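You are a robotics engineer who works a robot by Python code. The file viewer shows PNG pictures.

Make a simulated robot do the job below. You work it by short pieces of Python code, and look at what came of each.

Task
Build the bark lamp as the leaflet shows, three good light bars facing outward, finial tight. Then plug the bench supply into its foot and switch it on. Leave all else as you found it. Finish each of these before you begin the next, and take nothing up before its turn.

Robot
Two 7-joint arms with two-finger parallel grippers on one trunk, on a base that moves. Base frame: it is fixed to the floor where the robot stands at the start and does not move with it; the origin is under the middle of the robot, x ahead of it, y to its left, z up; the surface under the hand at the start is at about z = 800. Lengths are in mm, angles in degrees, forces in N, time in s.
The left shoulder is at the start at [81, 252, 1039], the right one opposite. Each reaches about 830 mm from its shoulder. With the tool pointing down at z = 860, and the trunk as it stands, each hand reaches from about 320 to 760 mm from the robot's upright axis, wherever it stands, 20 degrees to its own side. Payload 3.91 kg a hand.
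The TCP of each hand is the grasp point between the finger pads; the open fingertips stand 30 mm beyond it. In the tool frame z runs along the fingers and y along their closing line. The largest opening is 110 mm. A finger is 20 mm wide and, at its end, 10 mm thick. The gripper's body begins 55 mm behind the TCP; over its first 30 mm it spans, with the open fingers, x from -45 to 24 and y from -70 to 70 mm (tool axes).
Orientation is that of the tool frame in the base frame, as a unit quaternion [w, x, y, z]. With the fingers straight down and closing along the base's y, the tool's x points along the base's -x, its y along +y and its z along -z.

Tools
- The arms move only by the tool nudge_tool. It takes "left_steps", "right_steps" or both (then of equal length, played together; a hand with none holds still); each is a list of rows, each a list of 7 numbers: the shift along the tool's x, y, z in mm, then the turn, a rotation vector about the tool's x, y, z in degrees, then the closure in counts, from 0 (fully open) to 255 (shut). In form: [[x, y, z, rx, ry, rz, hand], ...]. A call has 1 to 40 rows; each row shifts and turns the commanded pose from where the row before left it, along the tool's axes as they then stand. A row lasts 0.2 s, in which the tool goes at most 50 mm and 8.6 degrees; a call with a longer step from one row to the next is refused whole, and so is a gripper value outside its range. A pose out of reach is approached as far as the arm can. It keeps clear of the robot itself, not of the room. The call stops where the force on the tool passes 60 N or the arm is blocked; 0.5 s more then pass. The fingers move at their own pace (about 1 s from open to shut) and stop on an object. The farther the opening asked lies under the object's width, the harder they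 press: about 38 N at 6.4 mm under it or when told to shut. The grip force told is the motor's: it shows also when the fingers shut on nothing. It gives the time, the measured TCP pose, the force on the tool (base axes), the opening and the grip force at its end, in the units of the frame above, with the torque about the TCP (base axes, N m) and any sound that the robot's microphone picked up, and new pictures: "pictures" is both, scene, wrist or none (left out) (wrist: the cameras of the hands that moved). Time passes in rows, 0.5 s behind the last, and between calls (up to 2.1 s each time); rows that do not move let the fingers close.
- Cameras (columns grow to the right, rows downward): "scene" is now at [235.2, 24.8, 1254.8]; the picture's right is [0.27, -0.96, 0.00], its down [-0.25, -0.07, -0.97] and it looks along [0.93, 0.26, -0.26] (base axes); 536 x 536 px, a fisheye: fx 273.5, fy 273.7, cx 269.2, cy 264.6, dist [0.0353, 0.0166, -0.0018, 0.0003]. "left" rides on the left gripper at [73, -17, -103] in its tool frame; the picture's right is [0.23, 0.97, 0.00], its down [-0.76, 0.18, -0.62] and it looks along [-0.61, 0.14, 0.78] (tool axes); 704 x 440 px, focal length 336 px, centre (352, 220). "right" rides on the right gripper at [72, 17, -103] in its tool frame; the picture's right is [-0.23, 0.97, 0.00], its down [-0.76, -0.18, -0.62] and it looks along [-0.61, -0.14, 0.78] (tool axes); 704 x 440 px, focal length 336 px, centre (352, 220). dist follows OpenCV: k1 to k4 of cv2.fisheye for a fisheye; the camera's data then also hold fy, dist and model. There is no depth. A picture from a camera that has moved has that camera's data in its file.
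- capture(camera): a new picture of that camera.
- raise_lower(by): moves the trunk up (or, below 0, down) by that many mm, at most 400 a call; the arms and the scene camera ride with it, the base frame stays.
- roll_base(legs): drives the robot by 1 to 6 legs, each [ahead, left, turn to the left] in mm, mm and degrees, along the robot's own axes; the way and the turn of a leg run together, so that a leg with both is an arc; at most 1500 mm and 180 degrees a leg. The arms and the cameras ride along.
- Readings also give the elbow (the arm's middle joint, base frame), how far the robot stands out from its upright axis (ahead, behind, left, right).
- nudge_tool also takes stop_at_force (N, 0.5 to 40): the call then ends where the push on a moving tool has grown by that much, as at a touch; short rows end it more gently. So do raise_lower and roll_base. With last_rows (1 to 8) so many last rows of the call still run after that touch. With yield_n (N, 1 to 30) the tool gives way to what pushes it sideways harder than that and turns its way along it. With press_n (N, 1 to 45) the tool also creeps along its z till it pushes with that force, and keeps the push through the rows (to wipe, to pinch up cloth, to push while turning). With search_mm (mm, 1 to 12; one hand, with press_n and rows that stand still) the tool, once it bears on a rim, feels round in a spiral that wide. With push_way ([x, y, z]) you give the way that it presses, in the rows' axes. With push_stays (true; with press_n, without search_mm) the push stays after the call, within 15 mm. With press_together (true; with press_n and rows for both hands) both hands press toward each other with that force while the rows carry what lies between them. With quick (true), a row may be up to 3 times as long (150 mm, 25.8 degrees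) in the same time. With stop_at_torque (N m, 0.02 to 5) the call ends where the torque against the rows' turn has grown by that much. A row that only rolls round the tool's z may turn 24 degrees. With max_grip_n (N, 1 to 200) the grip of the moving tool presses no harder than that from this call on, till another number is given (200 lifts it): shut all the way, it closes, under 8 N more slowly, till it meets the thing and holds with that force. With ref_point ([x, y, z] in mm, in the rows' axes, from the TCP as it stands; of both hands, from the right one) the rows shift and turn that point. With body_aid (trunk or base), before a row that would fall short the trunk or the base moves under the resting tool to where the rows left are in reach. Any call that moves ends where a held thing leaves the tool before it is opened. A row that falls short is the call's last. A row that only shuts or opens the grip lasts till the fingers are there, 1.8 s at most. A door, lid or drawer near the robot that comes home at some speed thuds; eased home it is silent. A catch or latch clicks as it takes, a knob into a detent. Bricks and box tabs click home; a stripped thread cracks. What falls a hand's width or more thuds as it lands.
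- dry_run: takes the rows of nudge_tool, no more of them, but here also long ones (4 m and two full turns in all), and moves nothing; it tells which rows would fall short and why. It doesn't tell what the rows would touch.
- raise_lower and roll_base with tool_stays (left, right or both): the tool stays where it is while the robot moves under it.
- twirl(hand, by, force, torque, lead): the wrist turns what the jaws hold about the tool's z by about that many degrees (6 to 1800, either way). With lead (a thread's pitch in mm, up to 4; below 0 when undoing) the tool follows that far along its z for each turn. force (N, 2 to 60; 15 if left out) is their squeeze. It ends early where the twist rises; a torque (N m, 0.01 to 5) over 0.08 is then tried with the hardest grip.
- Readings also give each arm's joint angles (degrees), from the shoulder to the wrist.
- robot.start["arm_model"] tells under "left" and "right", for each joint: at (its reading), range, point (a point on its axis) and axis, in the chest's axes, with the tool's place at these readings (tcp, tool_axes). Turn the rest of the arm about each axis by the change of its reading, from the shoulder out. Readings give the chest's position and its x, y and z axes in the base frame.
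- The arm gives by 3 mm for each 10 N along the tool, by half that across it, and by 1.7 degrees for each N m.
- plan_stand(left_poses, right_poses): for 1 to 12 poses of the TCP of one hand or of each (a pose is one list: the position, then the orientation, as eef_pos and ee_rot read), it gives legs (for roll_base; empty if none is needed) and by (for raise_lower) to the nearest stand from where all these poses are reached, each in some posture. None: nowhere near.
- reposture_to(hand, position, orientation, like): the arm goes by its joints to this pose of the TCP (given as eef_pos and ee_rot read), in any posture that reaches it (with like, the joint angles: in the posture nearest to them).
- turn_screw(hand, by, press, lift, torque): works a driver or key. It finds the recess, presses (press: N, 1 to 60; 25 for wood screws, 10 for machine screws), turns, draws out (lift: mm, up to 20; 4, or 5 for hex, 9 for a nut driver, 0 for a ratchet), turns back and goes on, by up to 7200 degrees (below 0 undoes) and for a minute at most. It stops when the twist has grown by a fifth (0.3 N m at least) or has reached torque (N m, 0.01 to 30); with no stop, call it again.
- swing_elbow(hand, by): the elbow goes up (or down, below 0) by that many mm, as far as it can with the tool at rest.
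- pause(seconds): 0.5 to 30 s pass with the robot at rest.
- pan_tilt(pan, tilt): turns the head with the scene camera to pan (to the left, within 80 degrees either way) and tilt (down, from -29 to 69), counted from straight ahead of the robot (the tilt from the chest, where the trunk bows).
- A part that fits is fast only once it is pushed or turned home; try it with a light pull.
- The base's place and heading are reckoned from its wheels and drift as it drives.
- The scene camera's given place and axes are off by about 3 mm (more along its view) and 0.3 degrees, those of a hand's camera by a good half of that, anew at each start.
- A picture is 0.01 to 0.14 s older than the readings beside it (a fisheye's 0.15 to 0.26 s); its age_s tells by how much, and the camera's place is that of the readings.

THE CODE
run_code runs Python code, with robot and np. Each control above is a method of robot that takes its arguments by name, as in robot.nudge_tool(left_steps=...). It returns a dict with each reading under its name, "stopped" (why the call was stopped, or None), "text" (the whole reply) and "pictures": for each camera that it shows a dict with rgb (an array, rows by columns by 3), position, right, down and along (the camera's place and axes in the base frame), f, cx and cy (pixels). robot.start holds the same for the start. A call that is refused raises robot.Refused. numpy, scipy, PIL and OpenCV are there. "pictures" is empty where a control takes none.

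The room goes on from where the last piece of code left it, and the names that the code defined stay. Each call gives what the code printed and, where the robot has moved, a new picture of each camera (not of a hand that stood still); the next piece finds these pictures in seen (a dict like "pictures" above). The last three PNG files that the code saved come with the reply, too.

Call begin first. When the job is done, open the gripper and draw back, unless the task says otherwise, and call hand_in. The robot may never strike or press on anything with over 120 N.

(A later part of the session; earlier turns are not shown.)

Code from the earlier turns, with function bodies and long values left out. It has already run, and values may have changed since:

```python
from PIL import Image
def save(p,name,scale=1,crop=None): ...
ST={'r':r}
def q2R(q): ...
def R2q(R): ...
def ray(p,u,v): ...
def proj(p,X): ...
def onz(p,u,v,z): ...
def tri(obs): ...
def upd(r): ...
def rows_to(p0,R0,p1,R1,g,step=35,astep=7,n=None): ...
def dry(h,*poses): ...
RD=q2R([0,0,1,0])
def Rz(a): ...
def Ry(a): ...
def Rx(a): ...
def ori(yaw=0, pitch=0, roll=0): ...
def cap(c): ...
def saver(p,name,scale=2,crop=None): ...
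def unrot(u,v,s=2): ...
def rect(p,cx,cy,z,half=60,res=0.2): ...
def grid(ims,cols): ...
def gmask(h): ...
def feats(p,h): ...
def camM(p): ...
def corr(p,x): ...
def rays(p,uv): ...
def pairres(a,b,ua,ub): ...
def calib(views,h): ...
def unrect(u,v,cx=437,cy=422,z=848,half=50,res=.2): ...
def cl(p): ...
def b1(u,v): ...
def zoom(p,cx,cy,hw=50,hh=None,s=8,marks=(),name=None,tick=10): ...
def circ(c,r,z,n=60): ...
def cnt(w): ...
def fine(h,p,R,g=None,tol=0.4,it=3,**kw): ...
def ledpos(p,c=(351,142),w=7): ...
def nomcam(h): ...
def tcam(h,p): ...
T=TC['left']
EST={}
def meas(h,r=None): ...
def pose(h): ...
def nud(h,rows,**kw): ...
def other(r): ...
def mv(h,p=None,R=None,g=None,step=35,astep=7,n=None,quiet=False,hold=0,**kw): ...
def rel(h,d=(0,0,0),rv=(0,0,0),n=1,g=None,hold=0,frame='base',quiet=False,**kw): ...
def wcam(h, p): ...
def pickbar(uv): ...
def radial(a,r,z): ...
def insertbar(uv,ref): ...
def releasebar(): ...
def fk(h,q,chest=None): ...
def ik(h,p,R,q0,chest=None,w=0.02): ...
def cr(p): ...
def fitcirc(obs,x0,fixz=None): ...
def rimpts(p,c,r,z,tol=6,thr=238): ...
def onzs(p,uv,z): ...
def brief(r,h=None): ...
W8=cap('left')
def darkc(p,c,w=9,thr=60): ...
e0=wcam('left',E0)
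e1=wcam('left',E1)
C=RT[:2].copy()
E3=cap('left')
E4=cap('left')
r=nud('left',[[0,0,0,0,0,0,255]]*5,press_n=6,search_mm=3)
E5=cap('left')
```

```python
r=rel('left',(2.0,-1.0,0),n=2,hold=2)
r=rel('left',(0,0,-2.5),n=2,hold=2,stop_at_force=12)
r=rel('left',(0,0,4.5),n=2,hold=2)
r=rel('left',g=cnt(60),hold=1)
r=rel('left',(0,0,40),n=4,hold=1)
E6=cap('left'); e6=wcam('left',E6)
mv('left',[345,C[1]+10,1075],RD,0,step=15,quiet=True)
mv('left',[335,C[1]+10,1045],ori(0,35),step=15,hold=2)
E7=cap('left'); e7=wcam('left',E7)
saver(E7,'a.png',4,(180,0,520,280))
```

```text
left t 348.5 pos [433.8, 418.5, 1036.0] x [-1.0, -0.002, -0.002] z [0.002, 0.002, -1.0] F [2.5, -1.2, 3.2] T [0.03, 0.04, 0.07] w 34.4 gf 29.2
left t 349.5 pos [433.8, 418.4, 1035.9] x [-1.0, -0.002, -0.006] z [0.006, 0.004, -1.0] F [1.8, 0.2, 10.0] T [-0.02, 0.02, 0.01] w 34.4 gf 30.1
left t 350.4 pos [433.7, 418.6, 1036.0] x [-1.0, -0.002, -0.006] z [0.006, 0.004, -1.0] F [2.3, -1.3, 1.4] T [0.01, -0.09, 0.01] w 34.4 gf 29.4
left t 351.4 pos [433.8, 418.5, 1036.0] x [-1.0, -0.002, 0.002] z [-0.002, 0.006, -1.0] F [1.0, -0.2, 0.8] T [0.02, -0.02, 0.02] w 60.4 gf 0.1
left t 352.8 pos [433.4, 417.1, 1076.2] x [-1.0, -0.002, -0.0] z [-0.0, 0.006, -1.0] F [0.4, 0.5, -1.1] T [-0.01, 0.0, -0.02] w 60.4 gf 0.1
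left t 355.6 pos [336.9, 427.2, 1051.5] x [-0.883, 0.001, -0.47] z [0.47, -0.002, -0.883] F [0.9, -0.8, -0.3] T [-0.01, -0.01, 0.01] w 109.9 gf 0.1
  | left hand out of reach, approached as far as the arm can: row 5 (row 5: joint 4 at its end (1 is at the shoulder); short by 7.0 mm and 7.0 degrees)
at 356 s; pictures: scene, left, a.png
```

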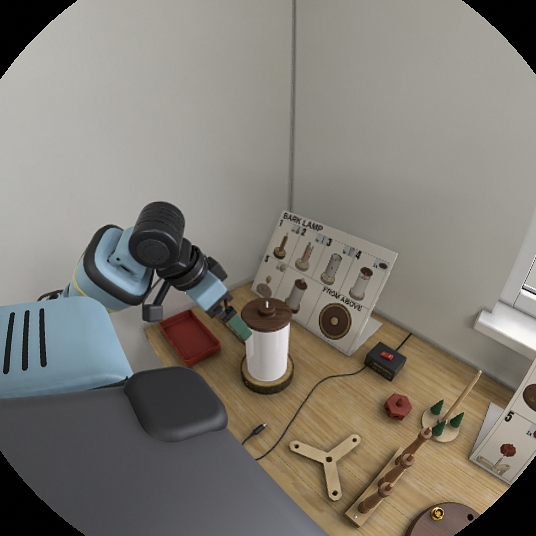

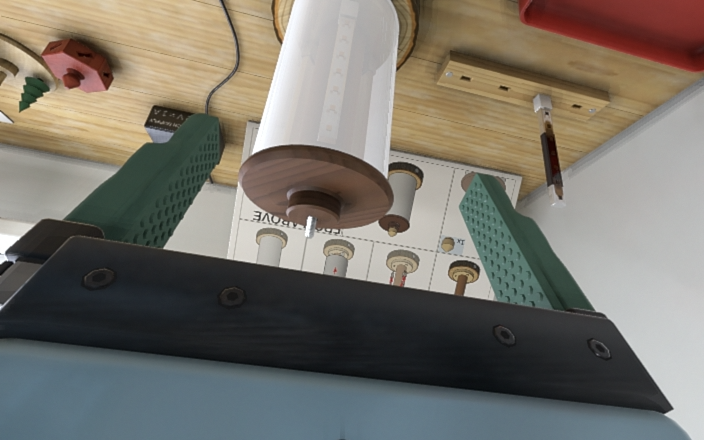

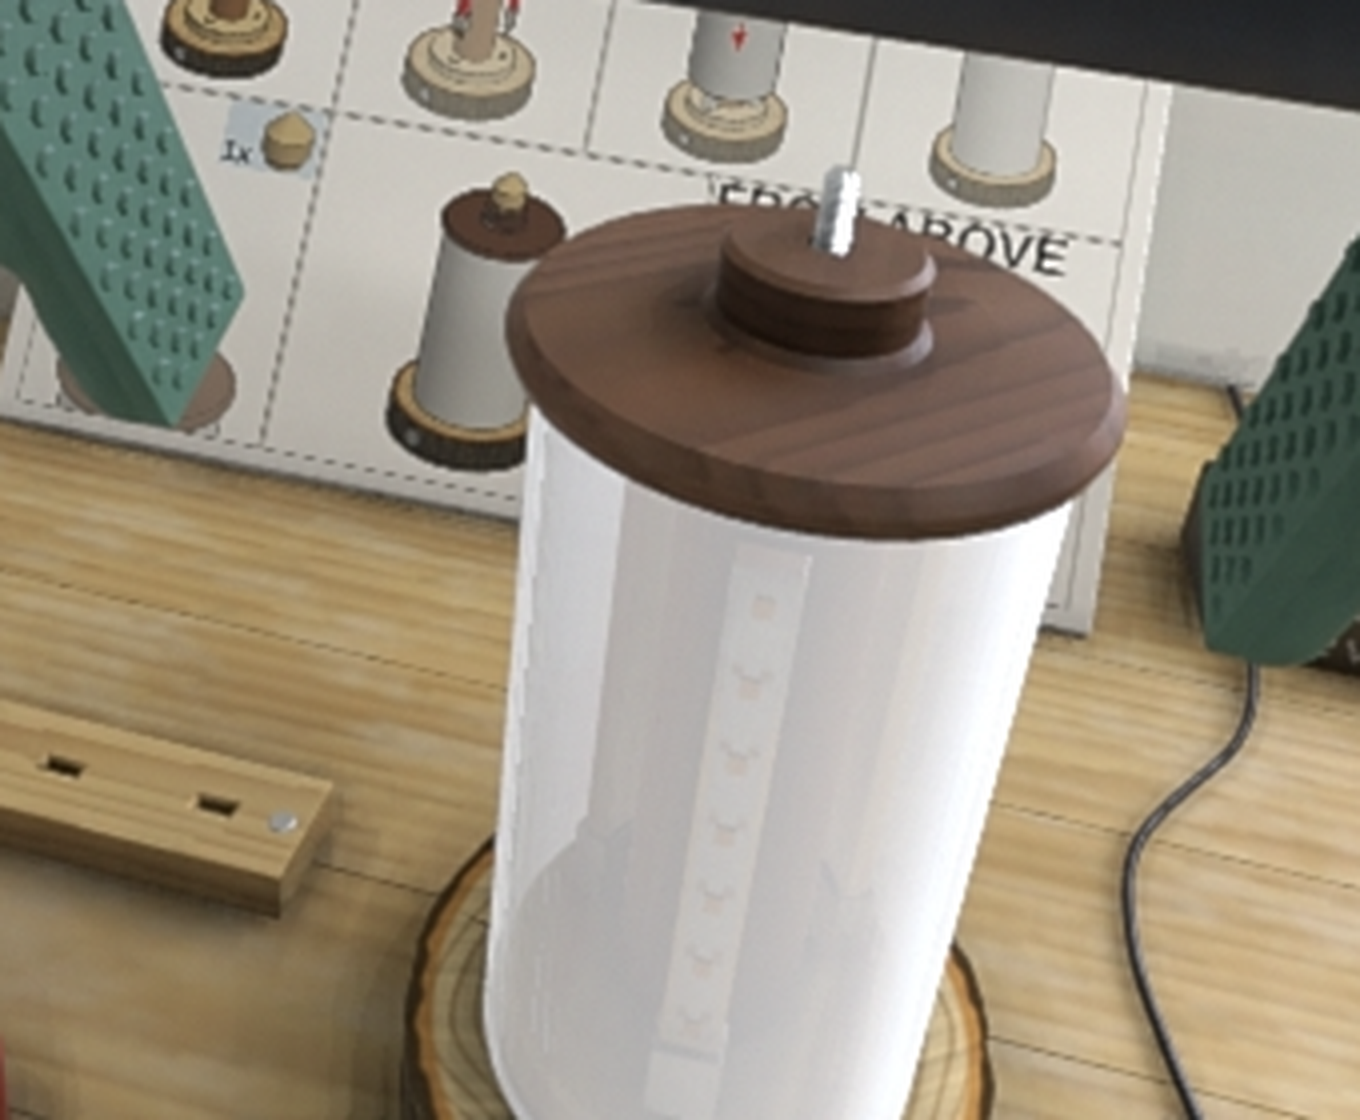

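```python
print(ST['r']['left_joint angles'],ST['r']['left_elbow'],ST['r']['stands out'])
print('rod',tri([(e7,180+340-841/4-.5,280-174/4-.5),(e0,179.2,86.7),(e1,497.7,157.8)]))
EST.clear()
plan=[([350,427,1085],ori(0,15)),([400,400,1130],RD)]
r=dry('left',*plan)
if 'every row' in r['text']:
    for p,R in plan: mv('left',p,R,step=15)
print(ST['r']['left_joint angles'],ST['r']['left_elbow'],ST['r']['stands out'])
```

```text
[7.0, 65.5, 44.0, 143.9, 77.1, -101.6, 35.4] [43.2, 578.4, 1044.1] [417.0, 280.0, 641.0, 630.0]
rod (array([ 434.34,  416.8 , 1029.67]), [array([ 0.4, -0.5]), array([-1.1,  1.4]), array([ 0.8, -0.8])])
every row is in reach
left t 356.8 pos [350.2, 426.7, 1084.8] x [-0.967, -0.002, -0.256] z [0.256, -0.002, -0.967] F [0.1, -0.2, -0.4] T [0.0, -0.02, 0.02] w 109.9 gf 0.1
left t 358.2 pos [401.5, 401.1, 1130.4] x [-1.0, -0.006, 0.006] z [-0.006, -0.002, -1.0] F [0.2, -0.2, -0.2] T [-0.01, 0.02, -0.01] w 109.9 gf 0.0
[1.1, 115.0, 36.6, 113.5, 115.9, -91.1, 36.6] [140.4, 562.0, 1300.7] [455.0, 280.0, 625.0, 630.0]
at 358 s; pictures: scene, left
```

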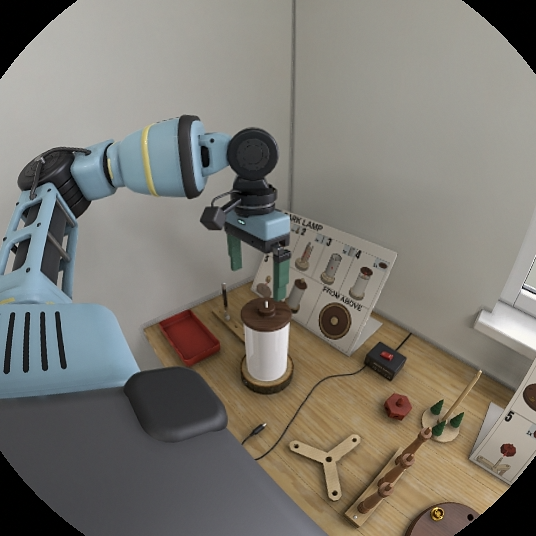

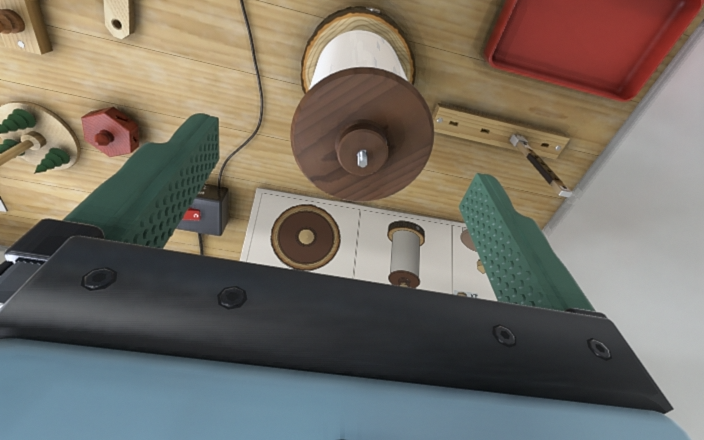

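```python
r=other(robot.roll_base(legs=[[-45,0,0],[0,-580,0]])); brief(r,'left'); print(r['robot x, y, heading'],r['left_joint angles'])
assert not r['stopped']
r=upd(robot.pan_tilt(pan=30,tilt=35))
N0=cap('left'); n0=wcam('left',N0)
plan=[([450,-225,1050],RD),([455,-225,980],ori(0,10))]
r=dry('left',*plan); assert 'every row' in r['text']
for p,R in plan: mv('left',p,R,step=20,hold=1)
N1=cap('left'); n1=wcam('left',N1)
saver(N1,'a.png',4,(180,0,520,280))
```

```text
left t 364.1 pos [356.1, -186.9, 1129.6] x [-1.0, -0.006, 0.004] z [-0.004, -0.0, -1.0] F [-0.2, 0.1, 0.2] T [-0.01, 0.04, -0.01] w 109.9 gf 0.1
[-50.0, -572.7, 0.2] [1.1, 114.9, 36.6, 113.6, 115.7, -91.1, 36.6]
every row is in reach
left t 367.3 pos [450.9, -222.8, 1051.2] x [-1.0, 0.004, -0.002] z [0.002, 0.004, -1.0] F [-0.5, 0.2, -0.3] T [0.0, -0.02, 0.04] w 109.9 gf 0.0
left t 368.5 pos [453.9, -224.4, 981.1] x [-0.985, 0.0, -0.175] z [0.175, 0.0, -0.985] F [0.9, -0.2, 0.7] T [0.0, -0.03, 0.0] w 109.9 gf 0.0
at 369 s; pictures: scene, right, left, a.png
```

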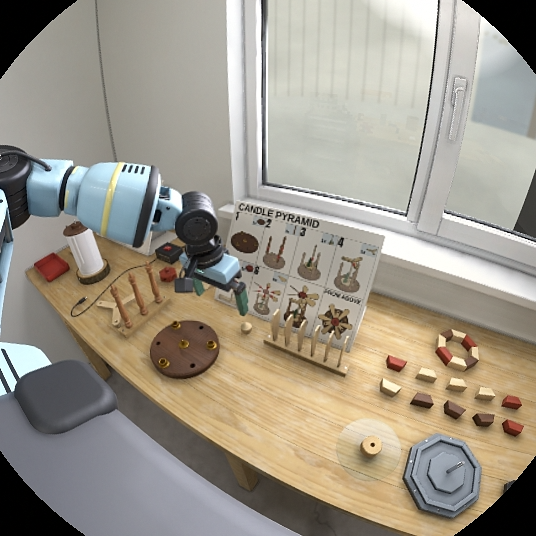

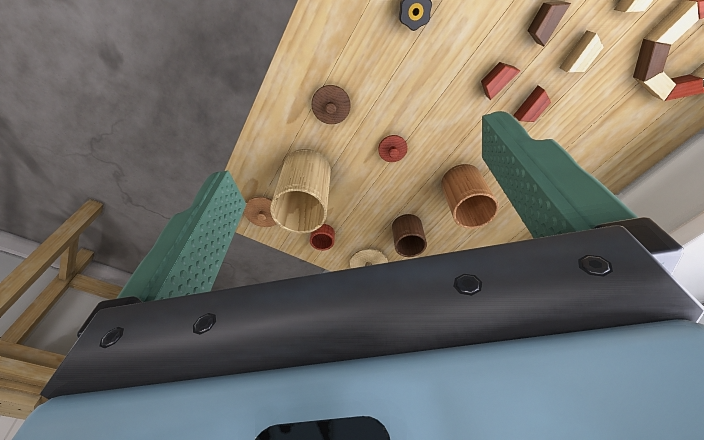

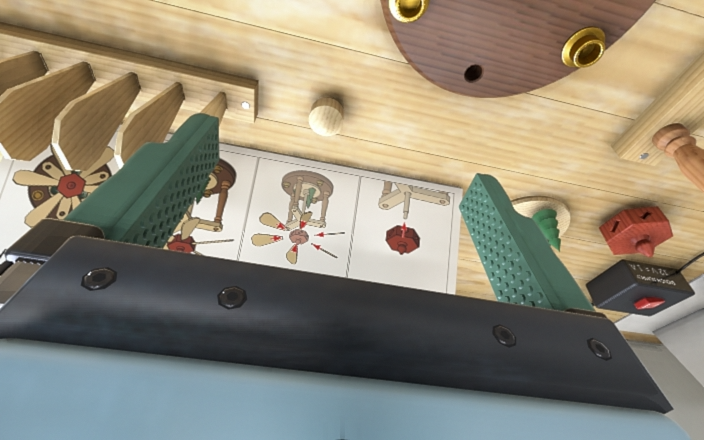

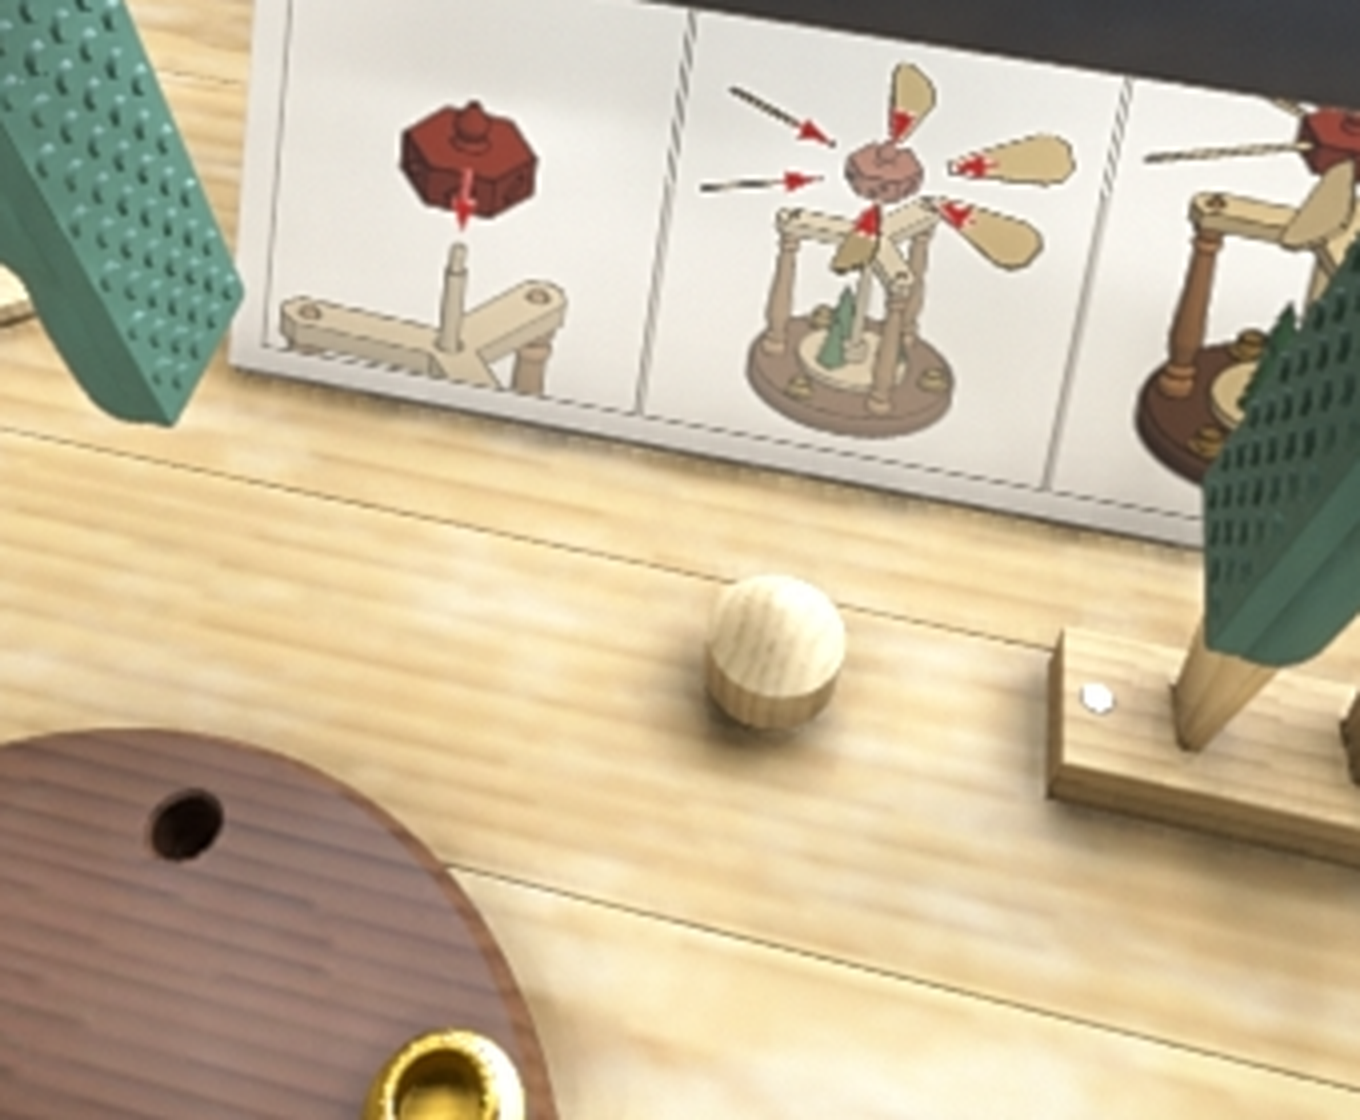

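```python
print('fin',onz(n1,325.5,120,822),'screw',onz(n1,245,105,812),'blade1 foot',onz(n1,222,95,812),onz(n1,226,108,812),'blade2',onz(n1,180,85,812))
save(N0,'a.png',5,(150,100,400,260))
plan=[([465,-205,905],ori(0,30))]
r=dry('left',*plan); assert 'every row' in r['text']
mv('left',*plan[0],g=cnt(50),step=15,hold=2)
N2=cap('left'); n2=wcam('left',N2)
u,v=proj(n2,[524,-235,815]);_=zoom(n2,u,v,45,45,11,name='b.png')
```

```text
fin [ 521.6  -236.76  822.  ] screw [ 529.95 -304.55  812.  ] blade1 foot [ 525.23 -322.92  812.  ] [ 536.62 -320.39  812.  ] blade2 [ 524.32 -355.61  812.  ]
every row is in reach
left t 370.3 pos [465.0, -206.0, 906.9] x [-0.866, -0.001, -0.5] z [0.5, -0.004, -0.866] F [0.2, 0.3, -0.3] T [0.01, 0.03, 0.02] w 49.9 gf 0.1
at 370 s; pictures: scene, left, a.png, b.png
```

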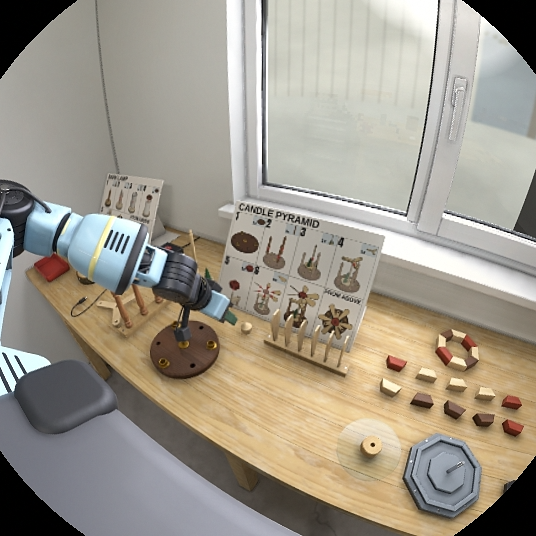

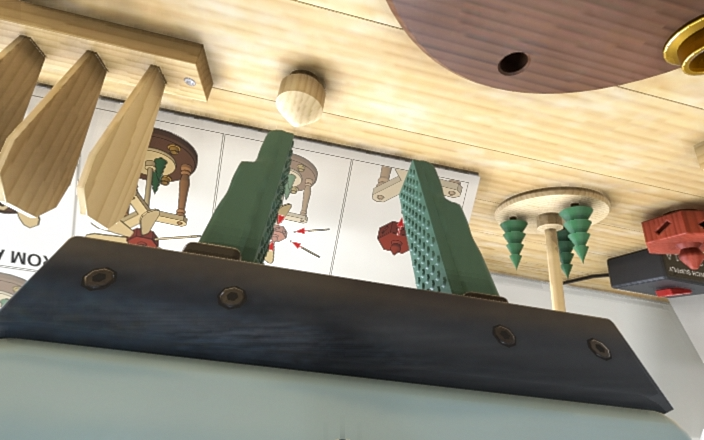

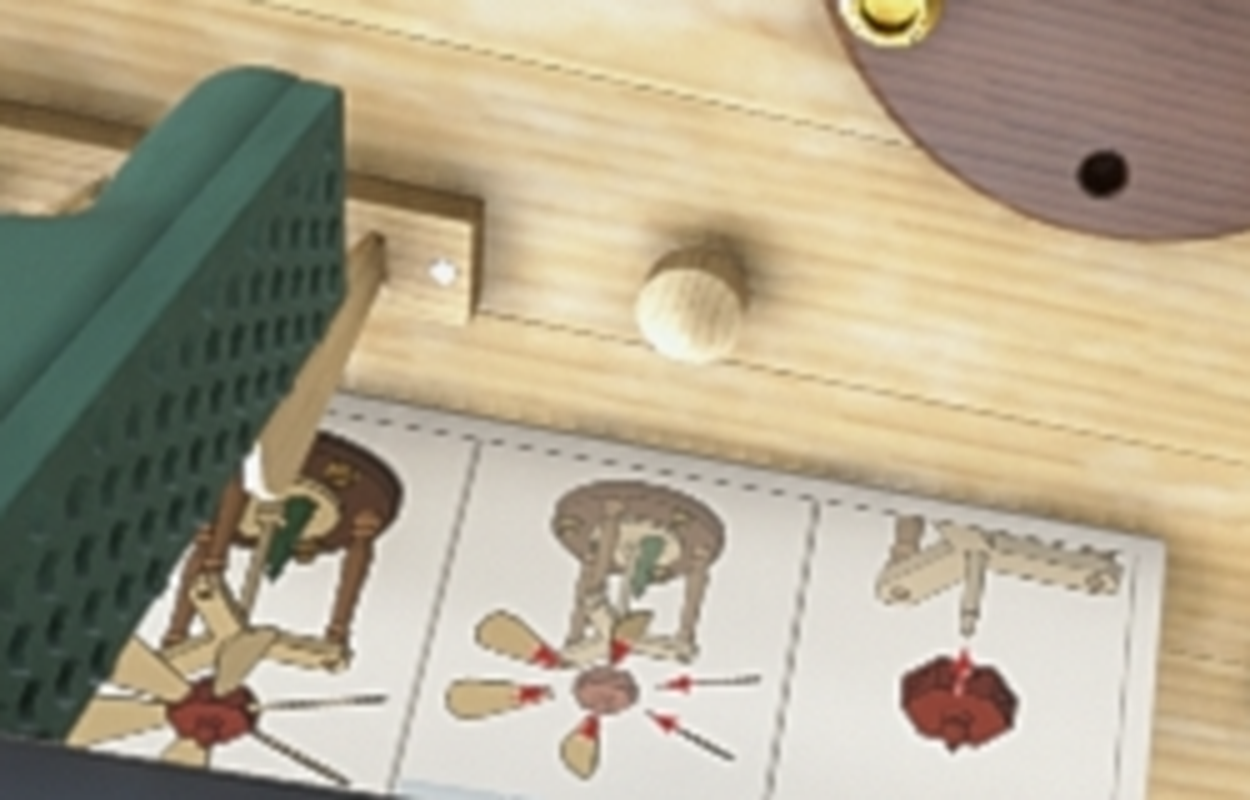

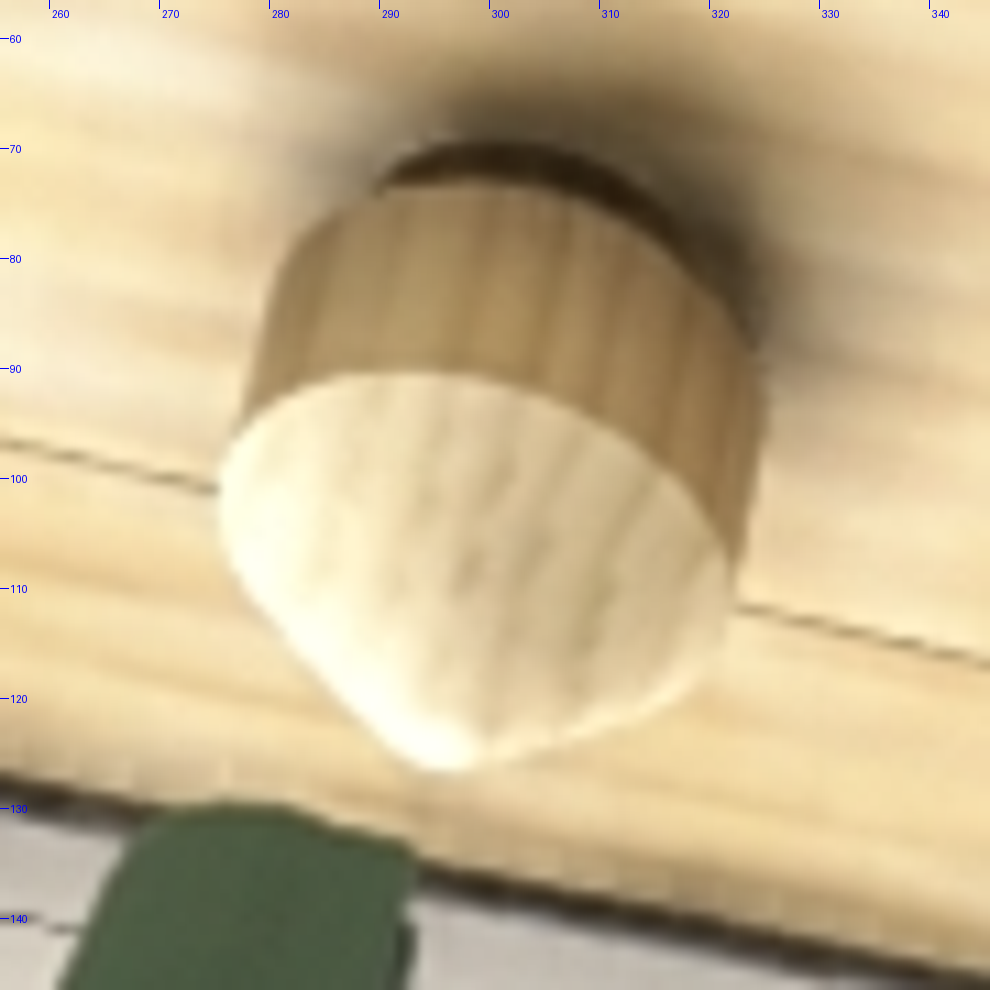

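```python
plan=[([490,-225,920],ori(0,15)),([521.5,-236.5,885],RD)]
r=dry('left',*plan); assert 'every row' in r['text']
for p,R in plan: mv('left',p,R,step=15,hold=1)
N3=cap('left'); n3=wcam('left',N3)
Image.fromarray(grid([zoom(n1,325,115,35,35,10),zoom(n3,349,125,35,35,10)],2)).save('a.png')
```

```text
every row is in reach
left t 371.5 pos [489.5, -223.2, 921.0] x [-0.966, 0.002, -0.258] z [0.258, 0.002, -0.966] F [1.3, 0.2, 0.1] T [-0.05, -0.01, 0.0] w 49.9 gf 0.0
left t 372.9 pos [520.6, -235.2, 884.9] x [-1.0, -0.002, 0.002] z [-0.002, 0.002, -1.0] F [0.0, 0.1, 0.4] T [0.01, 0.01, -0.03] w 49.9 gf 0.0
at 373 s; pictures: scene, left, a.png
```

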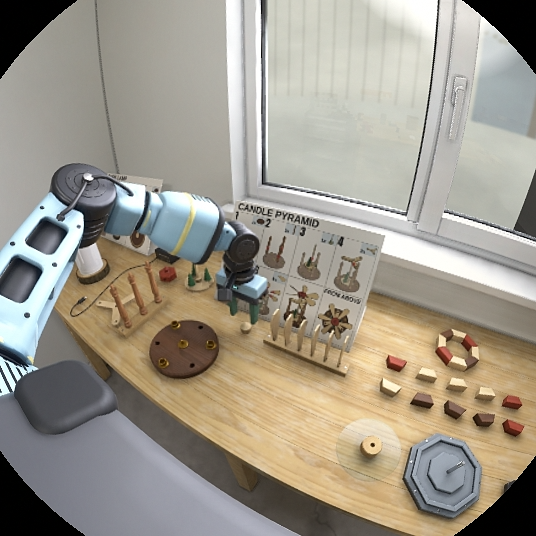

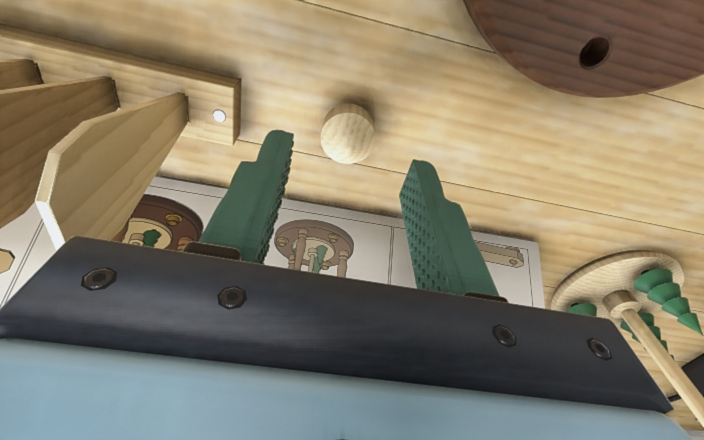

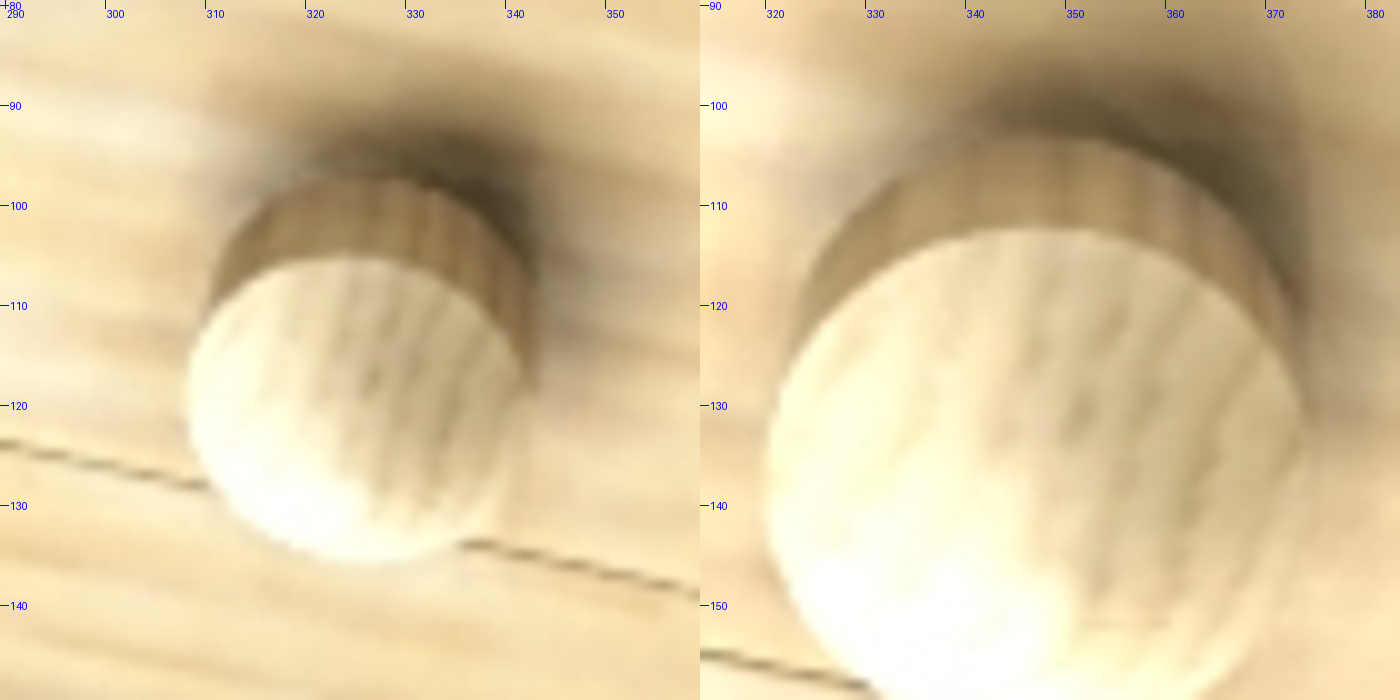

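```python
sh=[(n1,[(308.2,119),(312,109.7),(323.5,105),(335,109),(342.3,120),(326,135.8)]),(n2,[(275.5,102),(280,93.2),(292,90.3),(305,93),(318,101),(322.2,112)]),(n3,[(320.2,137),(325,122),(335,114.5),(347,112.1),(360,114.8),(370,123),(374.6,137)])]
x,res=fitcirc(sh,[521,-236,14,822]);print(x,res)
lo=[(n1,[(312,104),(325,97),(338,102)]),(n2,[(283,77.5),(297,73),(311,76),(322,85)]),(n3,[(326,112),(336,104.8),(348,102.7),(361,105.8),(371,115)])]
print(fitcirc(lo,[521,-236,14,810]))
for z in (818,820,822,824): print(z,fitcirc([(T,sh[2][1])],[0,0,14,0],fixz=pose('left')[0][2]-z)[0])
o,d=ray(n2,295,125.5); t=((x[0]-o[0])*d[0]+(x[1]-o[1])*d[1])/(d[0]**2+d[1]**2); print('tip',o+t*d)
print('blade top',tri([(n3,42,200),(n2,108,225),(n0,150+268/5,100+480/5)]))
```

```text
[ 525.46 -236.22   14.54  817.96] [ 0.31  0.6   0.55 -0.27 -0.48 -0.25 -0.55 -0.19 -0.26 -0.31  0.39  0.57  0.02  0.16 -0.06 -0.24 -0.08  0.04  0.05]
(array([ 526.09, -235.96,   15.31,  804.89]), array([ 0.14,  0.33, -0.42, -0.55, -0.11,  0.31,  0.02,  0.25,  0.06, -0.13,  0.02,  0.08]))
818 [-4.43 -0.13 14.64  0.  ]
820 [-3.51 -0.32 14.46  0.  ]
822 [-2.59 -0.5  14.29  0.  ]
824 [-1.68 -0.69 14.11  0.  ]
tip [ 525.49 -235.84  831.77]
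blade top (array([ 525.3 , -318.21,  912.29]), [array([20.4, 24.1]), array([-11.4,   1. ]), array([ 0.3, -5.2])])
at 373 s; pictures: none, as the robot has not moved
```

```python
r=mv('left',[524.5,-236,860],RD,step=8,hold=1,g=cnt(44),stop_at_force=4)
assert not r['stopped']
r=mv('left',[524.5,-236,836],RD,step=4,hold=2,stop_at_force=4)
N4=cap('left'); n4=wcam('left',N4)
_=zoom(n4,349,165,65,60,8,marks=[circ(x,14.4,818.5),circ(x,14.4,806)],name='a.png')
```

```text
left t 374.4 pos [524.5, -235.7, 859.4] x [-1.0, -0.002, 0.002] z [-0.002, 0.002, -1.0] F [-0.1, 0.6, 0.1] T [0.03, -0.01, 0.01] w 43.9 gf 0.1
left t 376.2 pos [525.7, -235.8, 835.4] x [-1.0, -0.002, 0.002] z [-0.002, 0.002, -1.0] F [-0.5, -0.9, -0.3] T [0.01, 0.0, -0.03] w 43.9 gf 0.2
at 376 s; pictures: scene, left, a.png
```

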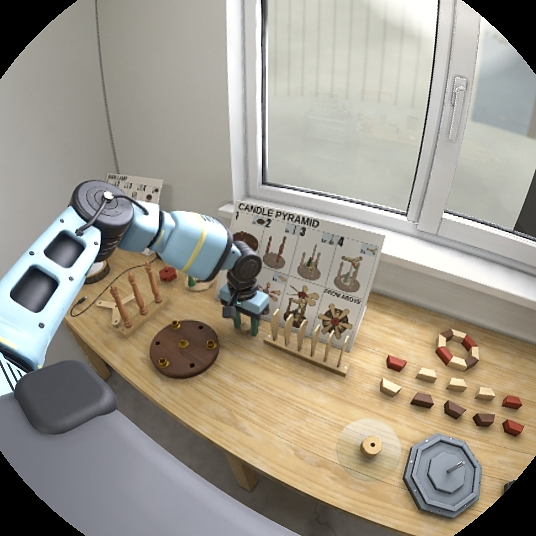

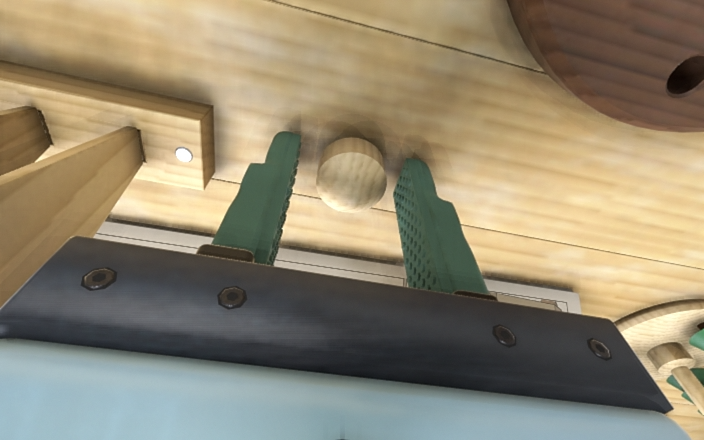

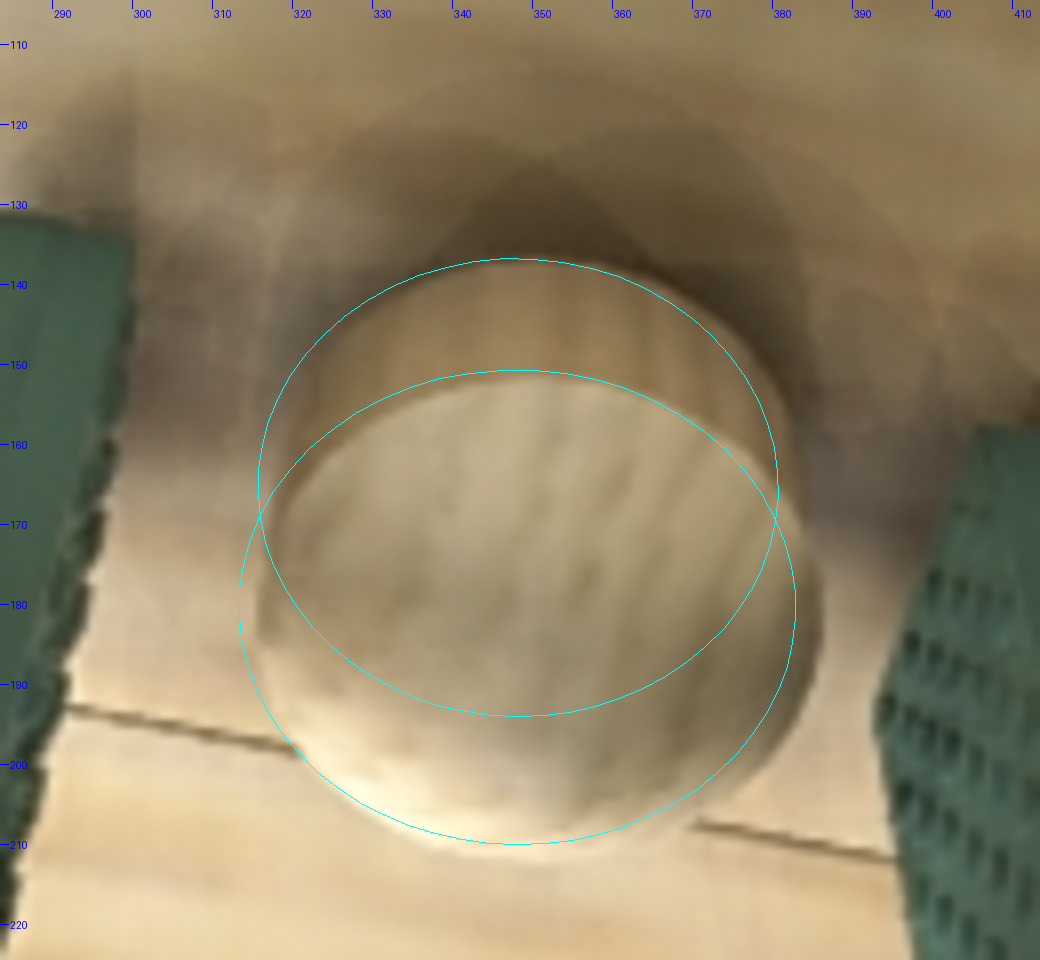

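```python
pts=[(315.5,183),(351,151.7),(386.5,182),(350,212),(325,161),(376,160),(380,198)]
for z in (14,15,16,17,18): print(z,fitcirc([(T,pts)],[0,0,14,0],fixz=z)[0])
print(fitcirc(sh+[(n4,pts)],[521,-236,14,822]))
o=fitcirc([(T,pts)],[0,0,14,0],fixz=16.3)[0]
r=rel('left',(o[0],o[1],0),frame='tool',hold=2)
N5=cap('left')
r=rel('left',g=255,max_grip_n=25,hold=3)
N6=cap('left')
r=rel('left',(0,0,50),n=6,hold=1)
N7=cap('left')
Image.fromarray(grid([zoom(tcam('left',G),349,170,50,50,5,marks=[circ([0,0],14.4,16.3),circ([0,0],14.4,29)]) for G in (N5,N6,N7)],3)).save('a.png')
```

```text
14 [ 1.07  0.46 14.3   0.  ]
15 [ 0.45  0.6  14.42  0.  ]
16 [-0.17  0.74 14.55  0.  ]
17 [-0.79  0.88 14.67  0.  ]
18 [-1.41  1.02 14.8   0.  ]
(array([ 525.56, -235.84,   14.74,  818.32]), array([ 0.45,  0.89,  0.77, -0.31, -0.94, -0.86, -0.42,  0.19,  0.15, -0.08,  0.26,  0.02,  0.16,  0.43,  0.18, -0.1 , -0.14, -0.25, -0.5 , -0.79, -0.64,
        0.82,  0.69, -0.93,  0.23,  0.72]))
left t 376.9 pos [526.1, -235.8, 835.1] x [-1.0, -0.002, 0.002] z [-0.002, 0.002, -1.0] F [-0.5, 0.2, -0.3] T [-0.02, -0.02, 0.03] w 43.9 gf 0.0
left t 378.5 pos [526.0, -235.8, 835.0] x [-1.0, -0.002, 0.002] z [-0.002, 0.002, -1.0] F [-1.1, 0.2, -0.4] T [0.0, 0.01, 0.0] w 28.3 gf 21.9
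left t 380.1 pos [524.7, -236.0, 885.3] x [-1.0, -0.002, 0.002] z [-0.002, 0.002, -1.0] F [0.2, 0.1, -0.9] T [0.02, 0.02, -0.03] w 28.3 gf 22.1
at 380 s; pictures: scene, left, a.png
```

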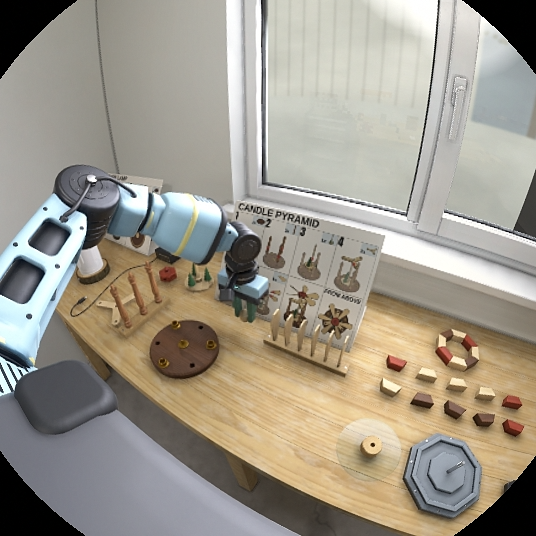

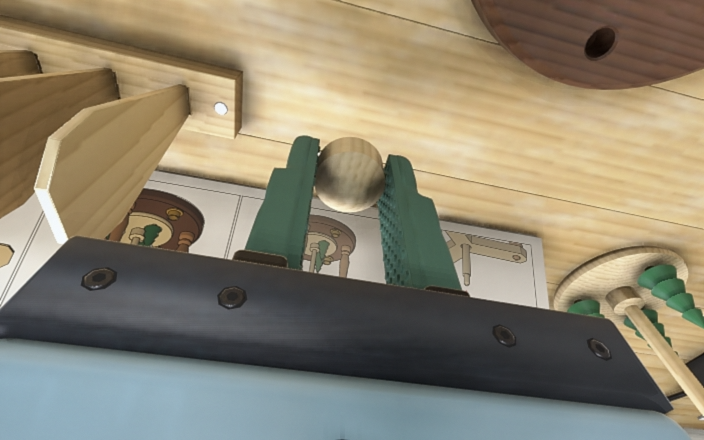

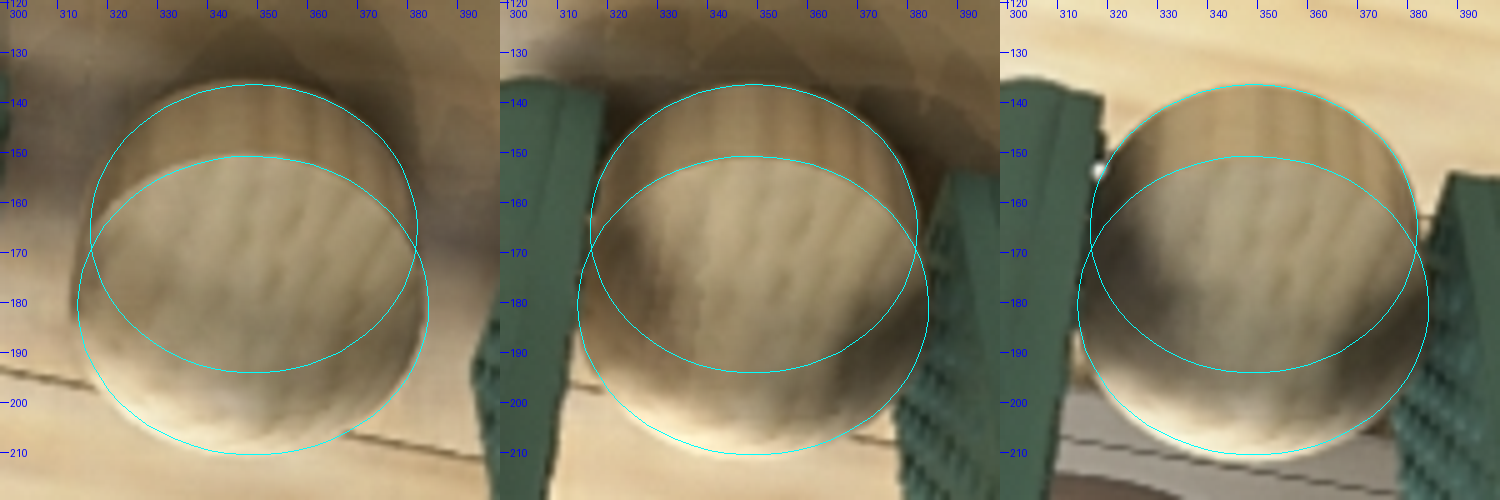

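```python
plan=[([510,-230,980],RD),([370,-200,1130],RD)]
r=dry('left',*plan); assert 'every row' in r['text']
for p,R in plan: mv('left',p,R,step=20,quiet=True)
r=other(robot.roll_base(legs=[[0,590,0],[50,0,0]])); brief(r,'left'); print(r['robot x, y, heading'],r['left_joint angles'])
r=upd(robot.pan_tilt(pan=50,tilt=30))
plan=[([435,470,1100],RD),([435,470,1080],RD)]
r=dry('left',*plan); assert 'every row' in r['text']
for p,R in plan: mv('left',p,R,step=20,hold=1)
M0=cap('left'); m0=wcam('left',M0)
u,v=proj(m0,[435,417,1029.5]);_=zoom(m0,u,v,50,50,10,name='a.png')
```

```text
every row is in reach
left t 391.0 pos [417.9, 399.9, 1129.6] x [-1.0, -0.006, -0.0] z [0.0, 0.0, -1.0] F [0.3, 0.9, -0.2] T [-0.02, -0.02, 0.0] w 28.3 gf 22.1
[5.9, 26.1, 0.1] [-6.7, 116.3, 43.3, 112.2, 114.6, -90.6, 38.4]
every row is in reach
left t 393.8 pos [436.3, 469.7, 1100.5] x [-1.0, 0.004, 0.0] z [0.0, 0.002, -1.0] F [-0.7, -0.6, 0.1] T [-0.03, 0.02, 0.01] w 28.3 gf 22.1
left t 394.6 pos [434.6, 470.1, 1080.7] x [-1.0, 0.004, 0.0] z [0.0, 0.002, -1.0] F [-0.4, -0.4, -0.5] T [0.01, -0.02, -0.01] w 28.3 gf 22.2
at 395 s; pictures: scene, right, left, a.png
```

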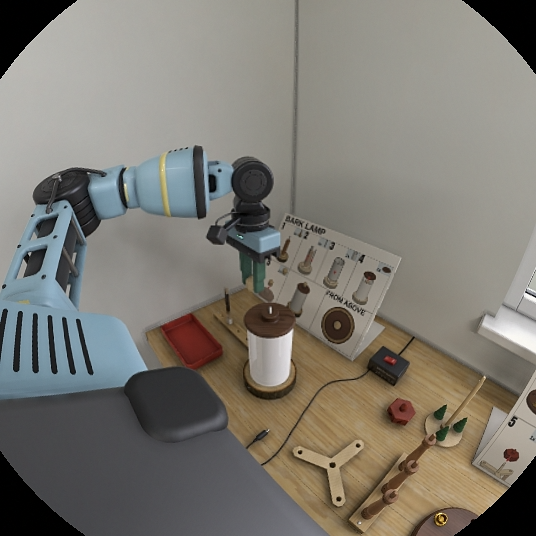

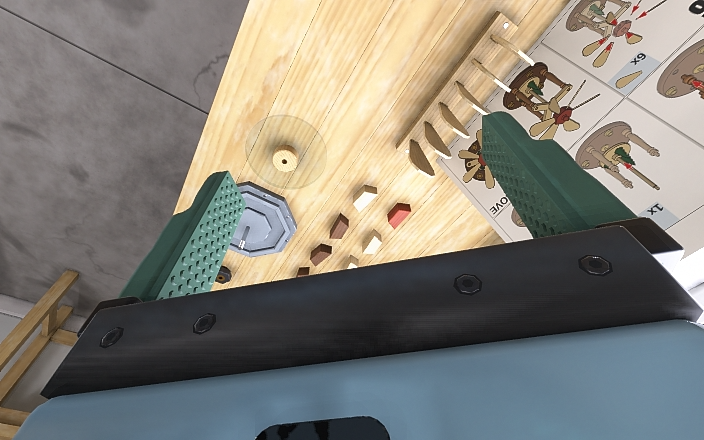

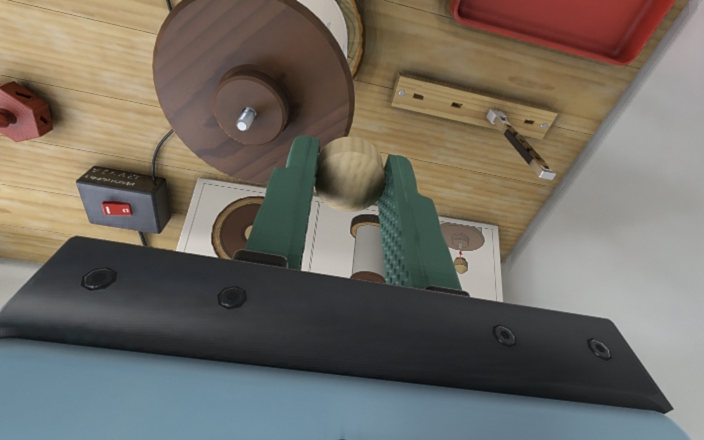

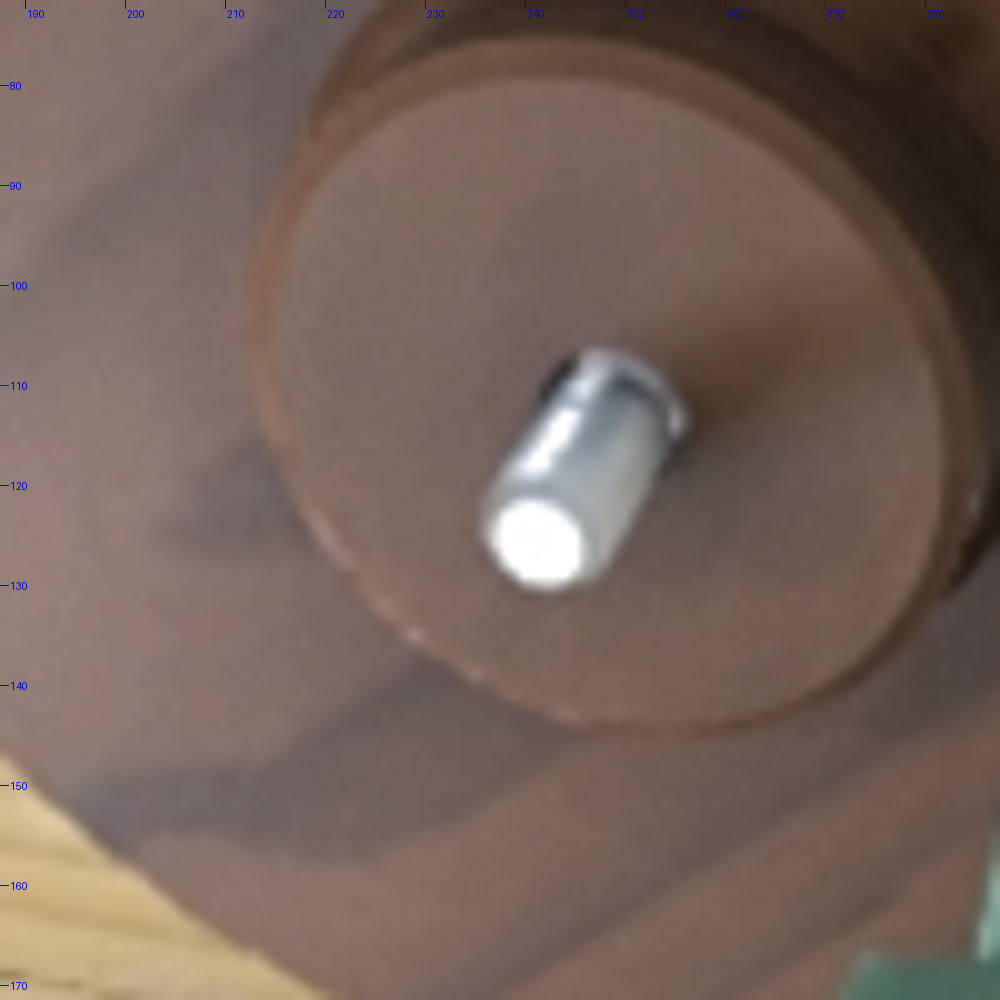

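```python
a=onz(m0,241.3,125.8,1029.7);print(a)
mv('left',[a[0]+25,a[1],1080],RD,step=10,hold=2); M1=cap('left'); m1=wcam('left',M1)
mv('left',[a[0],a[1],1078],RD,step=8,hold=2); M2=cap('left'); m2=wcam('left',M2)
u,v=proj(m1,a);_=zoom(m1,u,v,50,50,10,marks=[a],name='a.png')
_=zoom(tcam('left',M2),349,120,110,110,5,marks=[circ([0,0],16.4,pose('left')[0][2]-1019),circ([0,0],50,pose('left')[0][2]-1002.5)],name='b.png')
```

```text
[ 436.22  418.21 1029.7 ]
left t 396.3 pos [461.4, 418.3, 1080.2] x [-1.0, 0.004, 0.0] z [0.0, 0.002, -1.0] F [0.5, -0.7, -0.7] T [0.01, -0.01, -0.02] w 28.3 gf 21.9
left t 397.6 pos [437.2, 418.8, 1079.2] x [-1.0, 0.004, 0.0] z [0.0, 0.002, -1.0] F [-1.0, 0.2, 0.3] T [0.0, -0.02, 0.01] w 28.3 gf 22.1
at 398 s; pictures: scene, left, a.png, b.png
```

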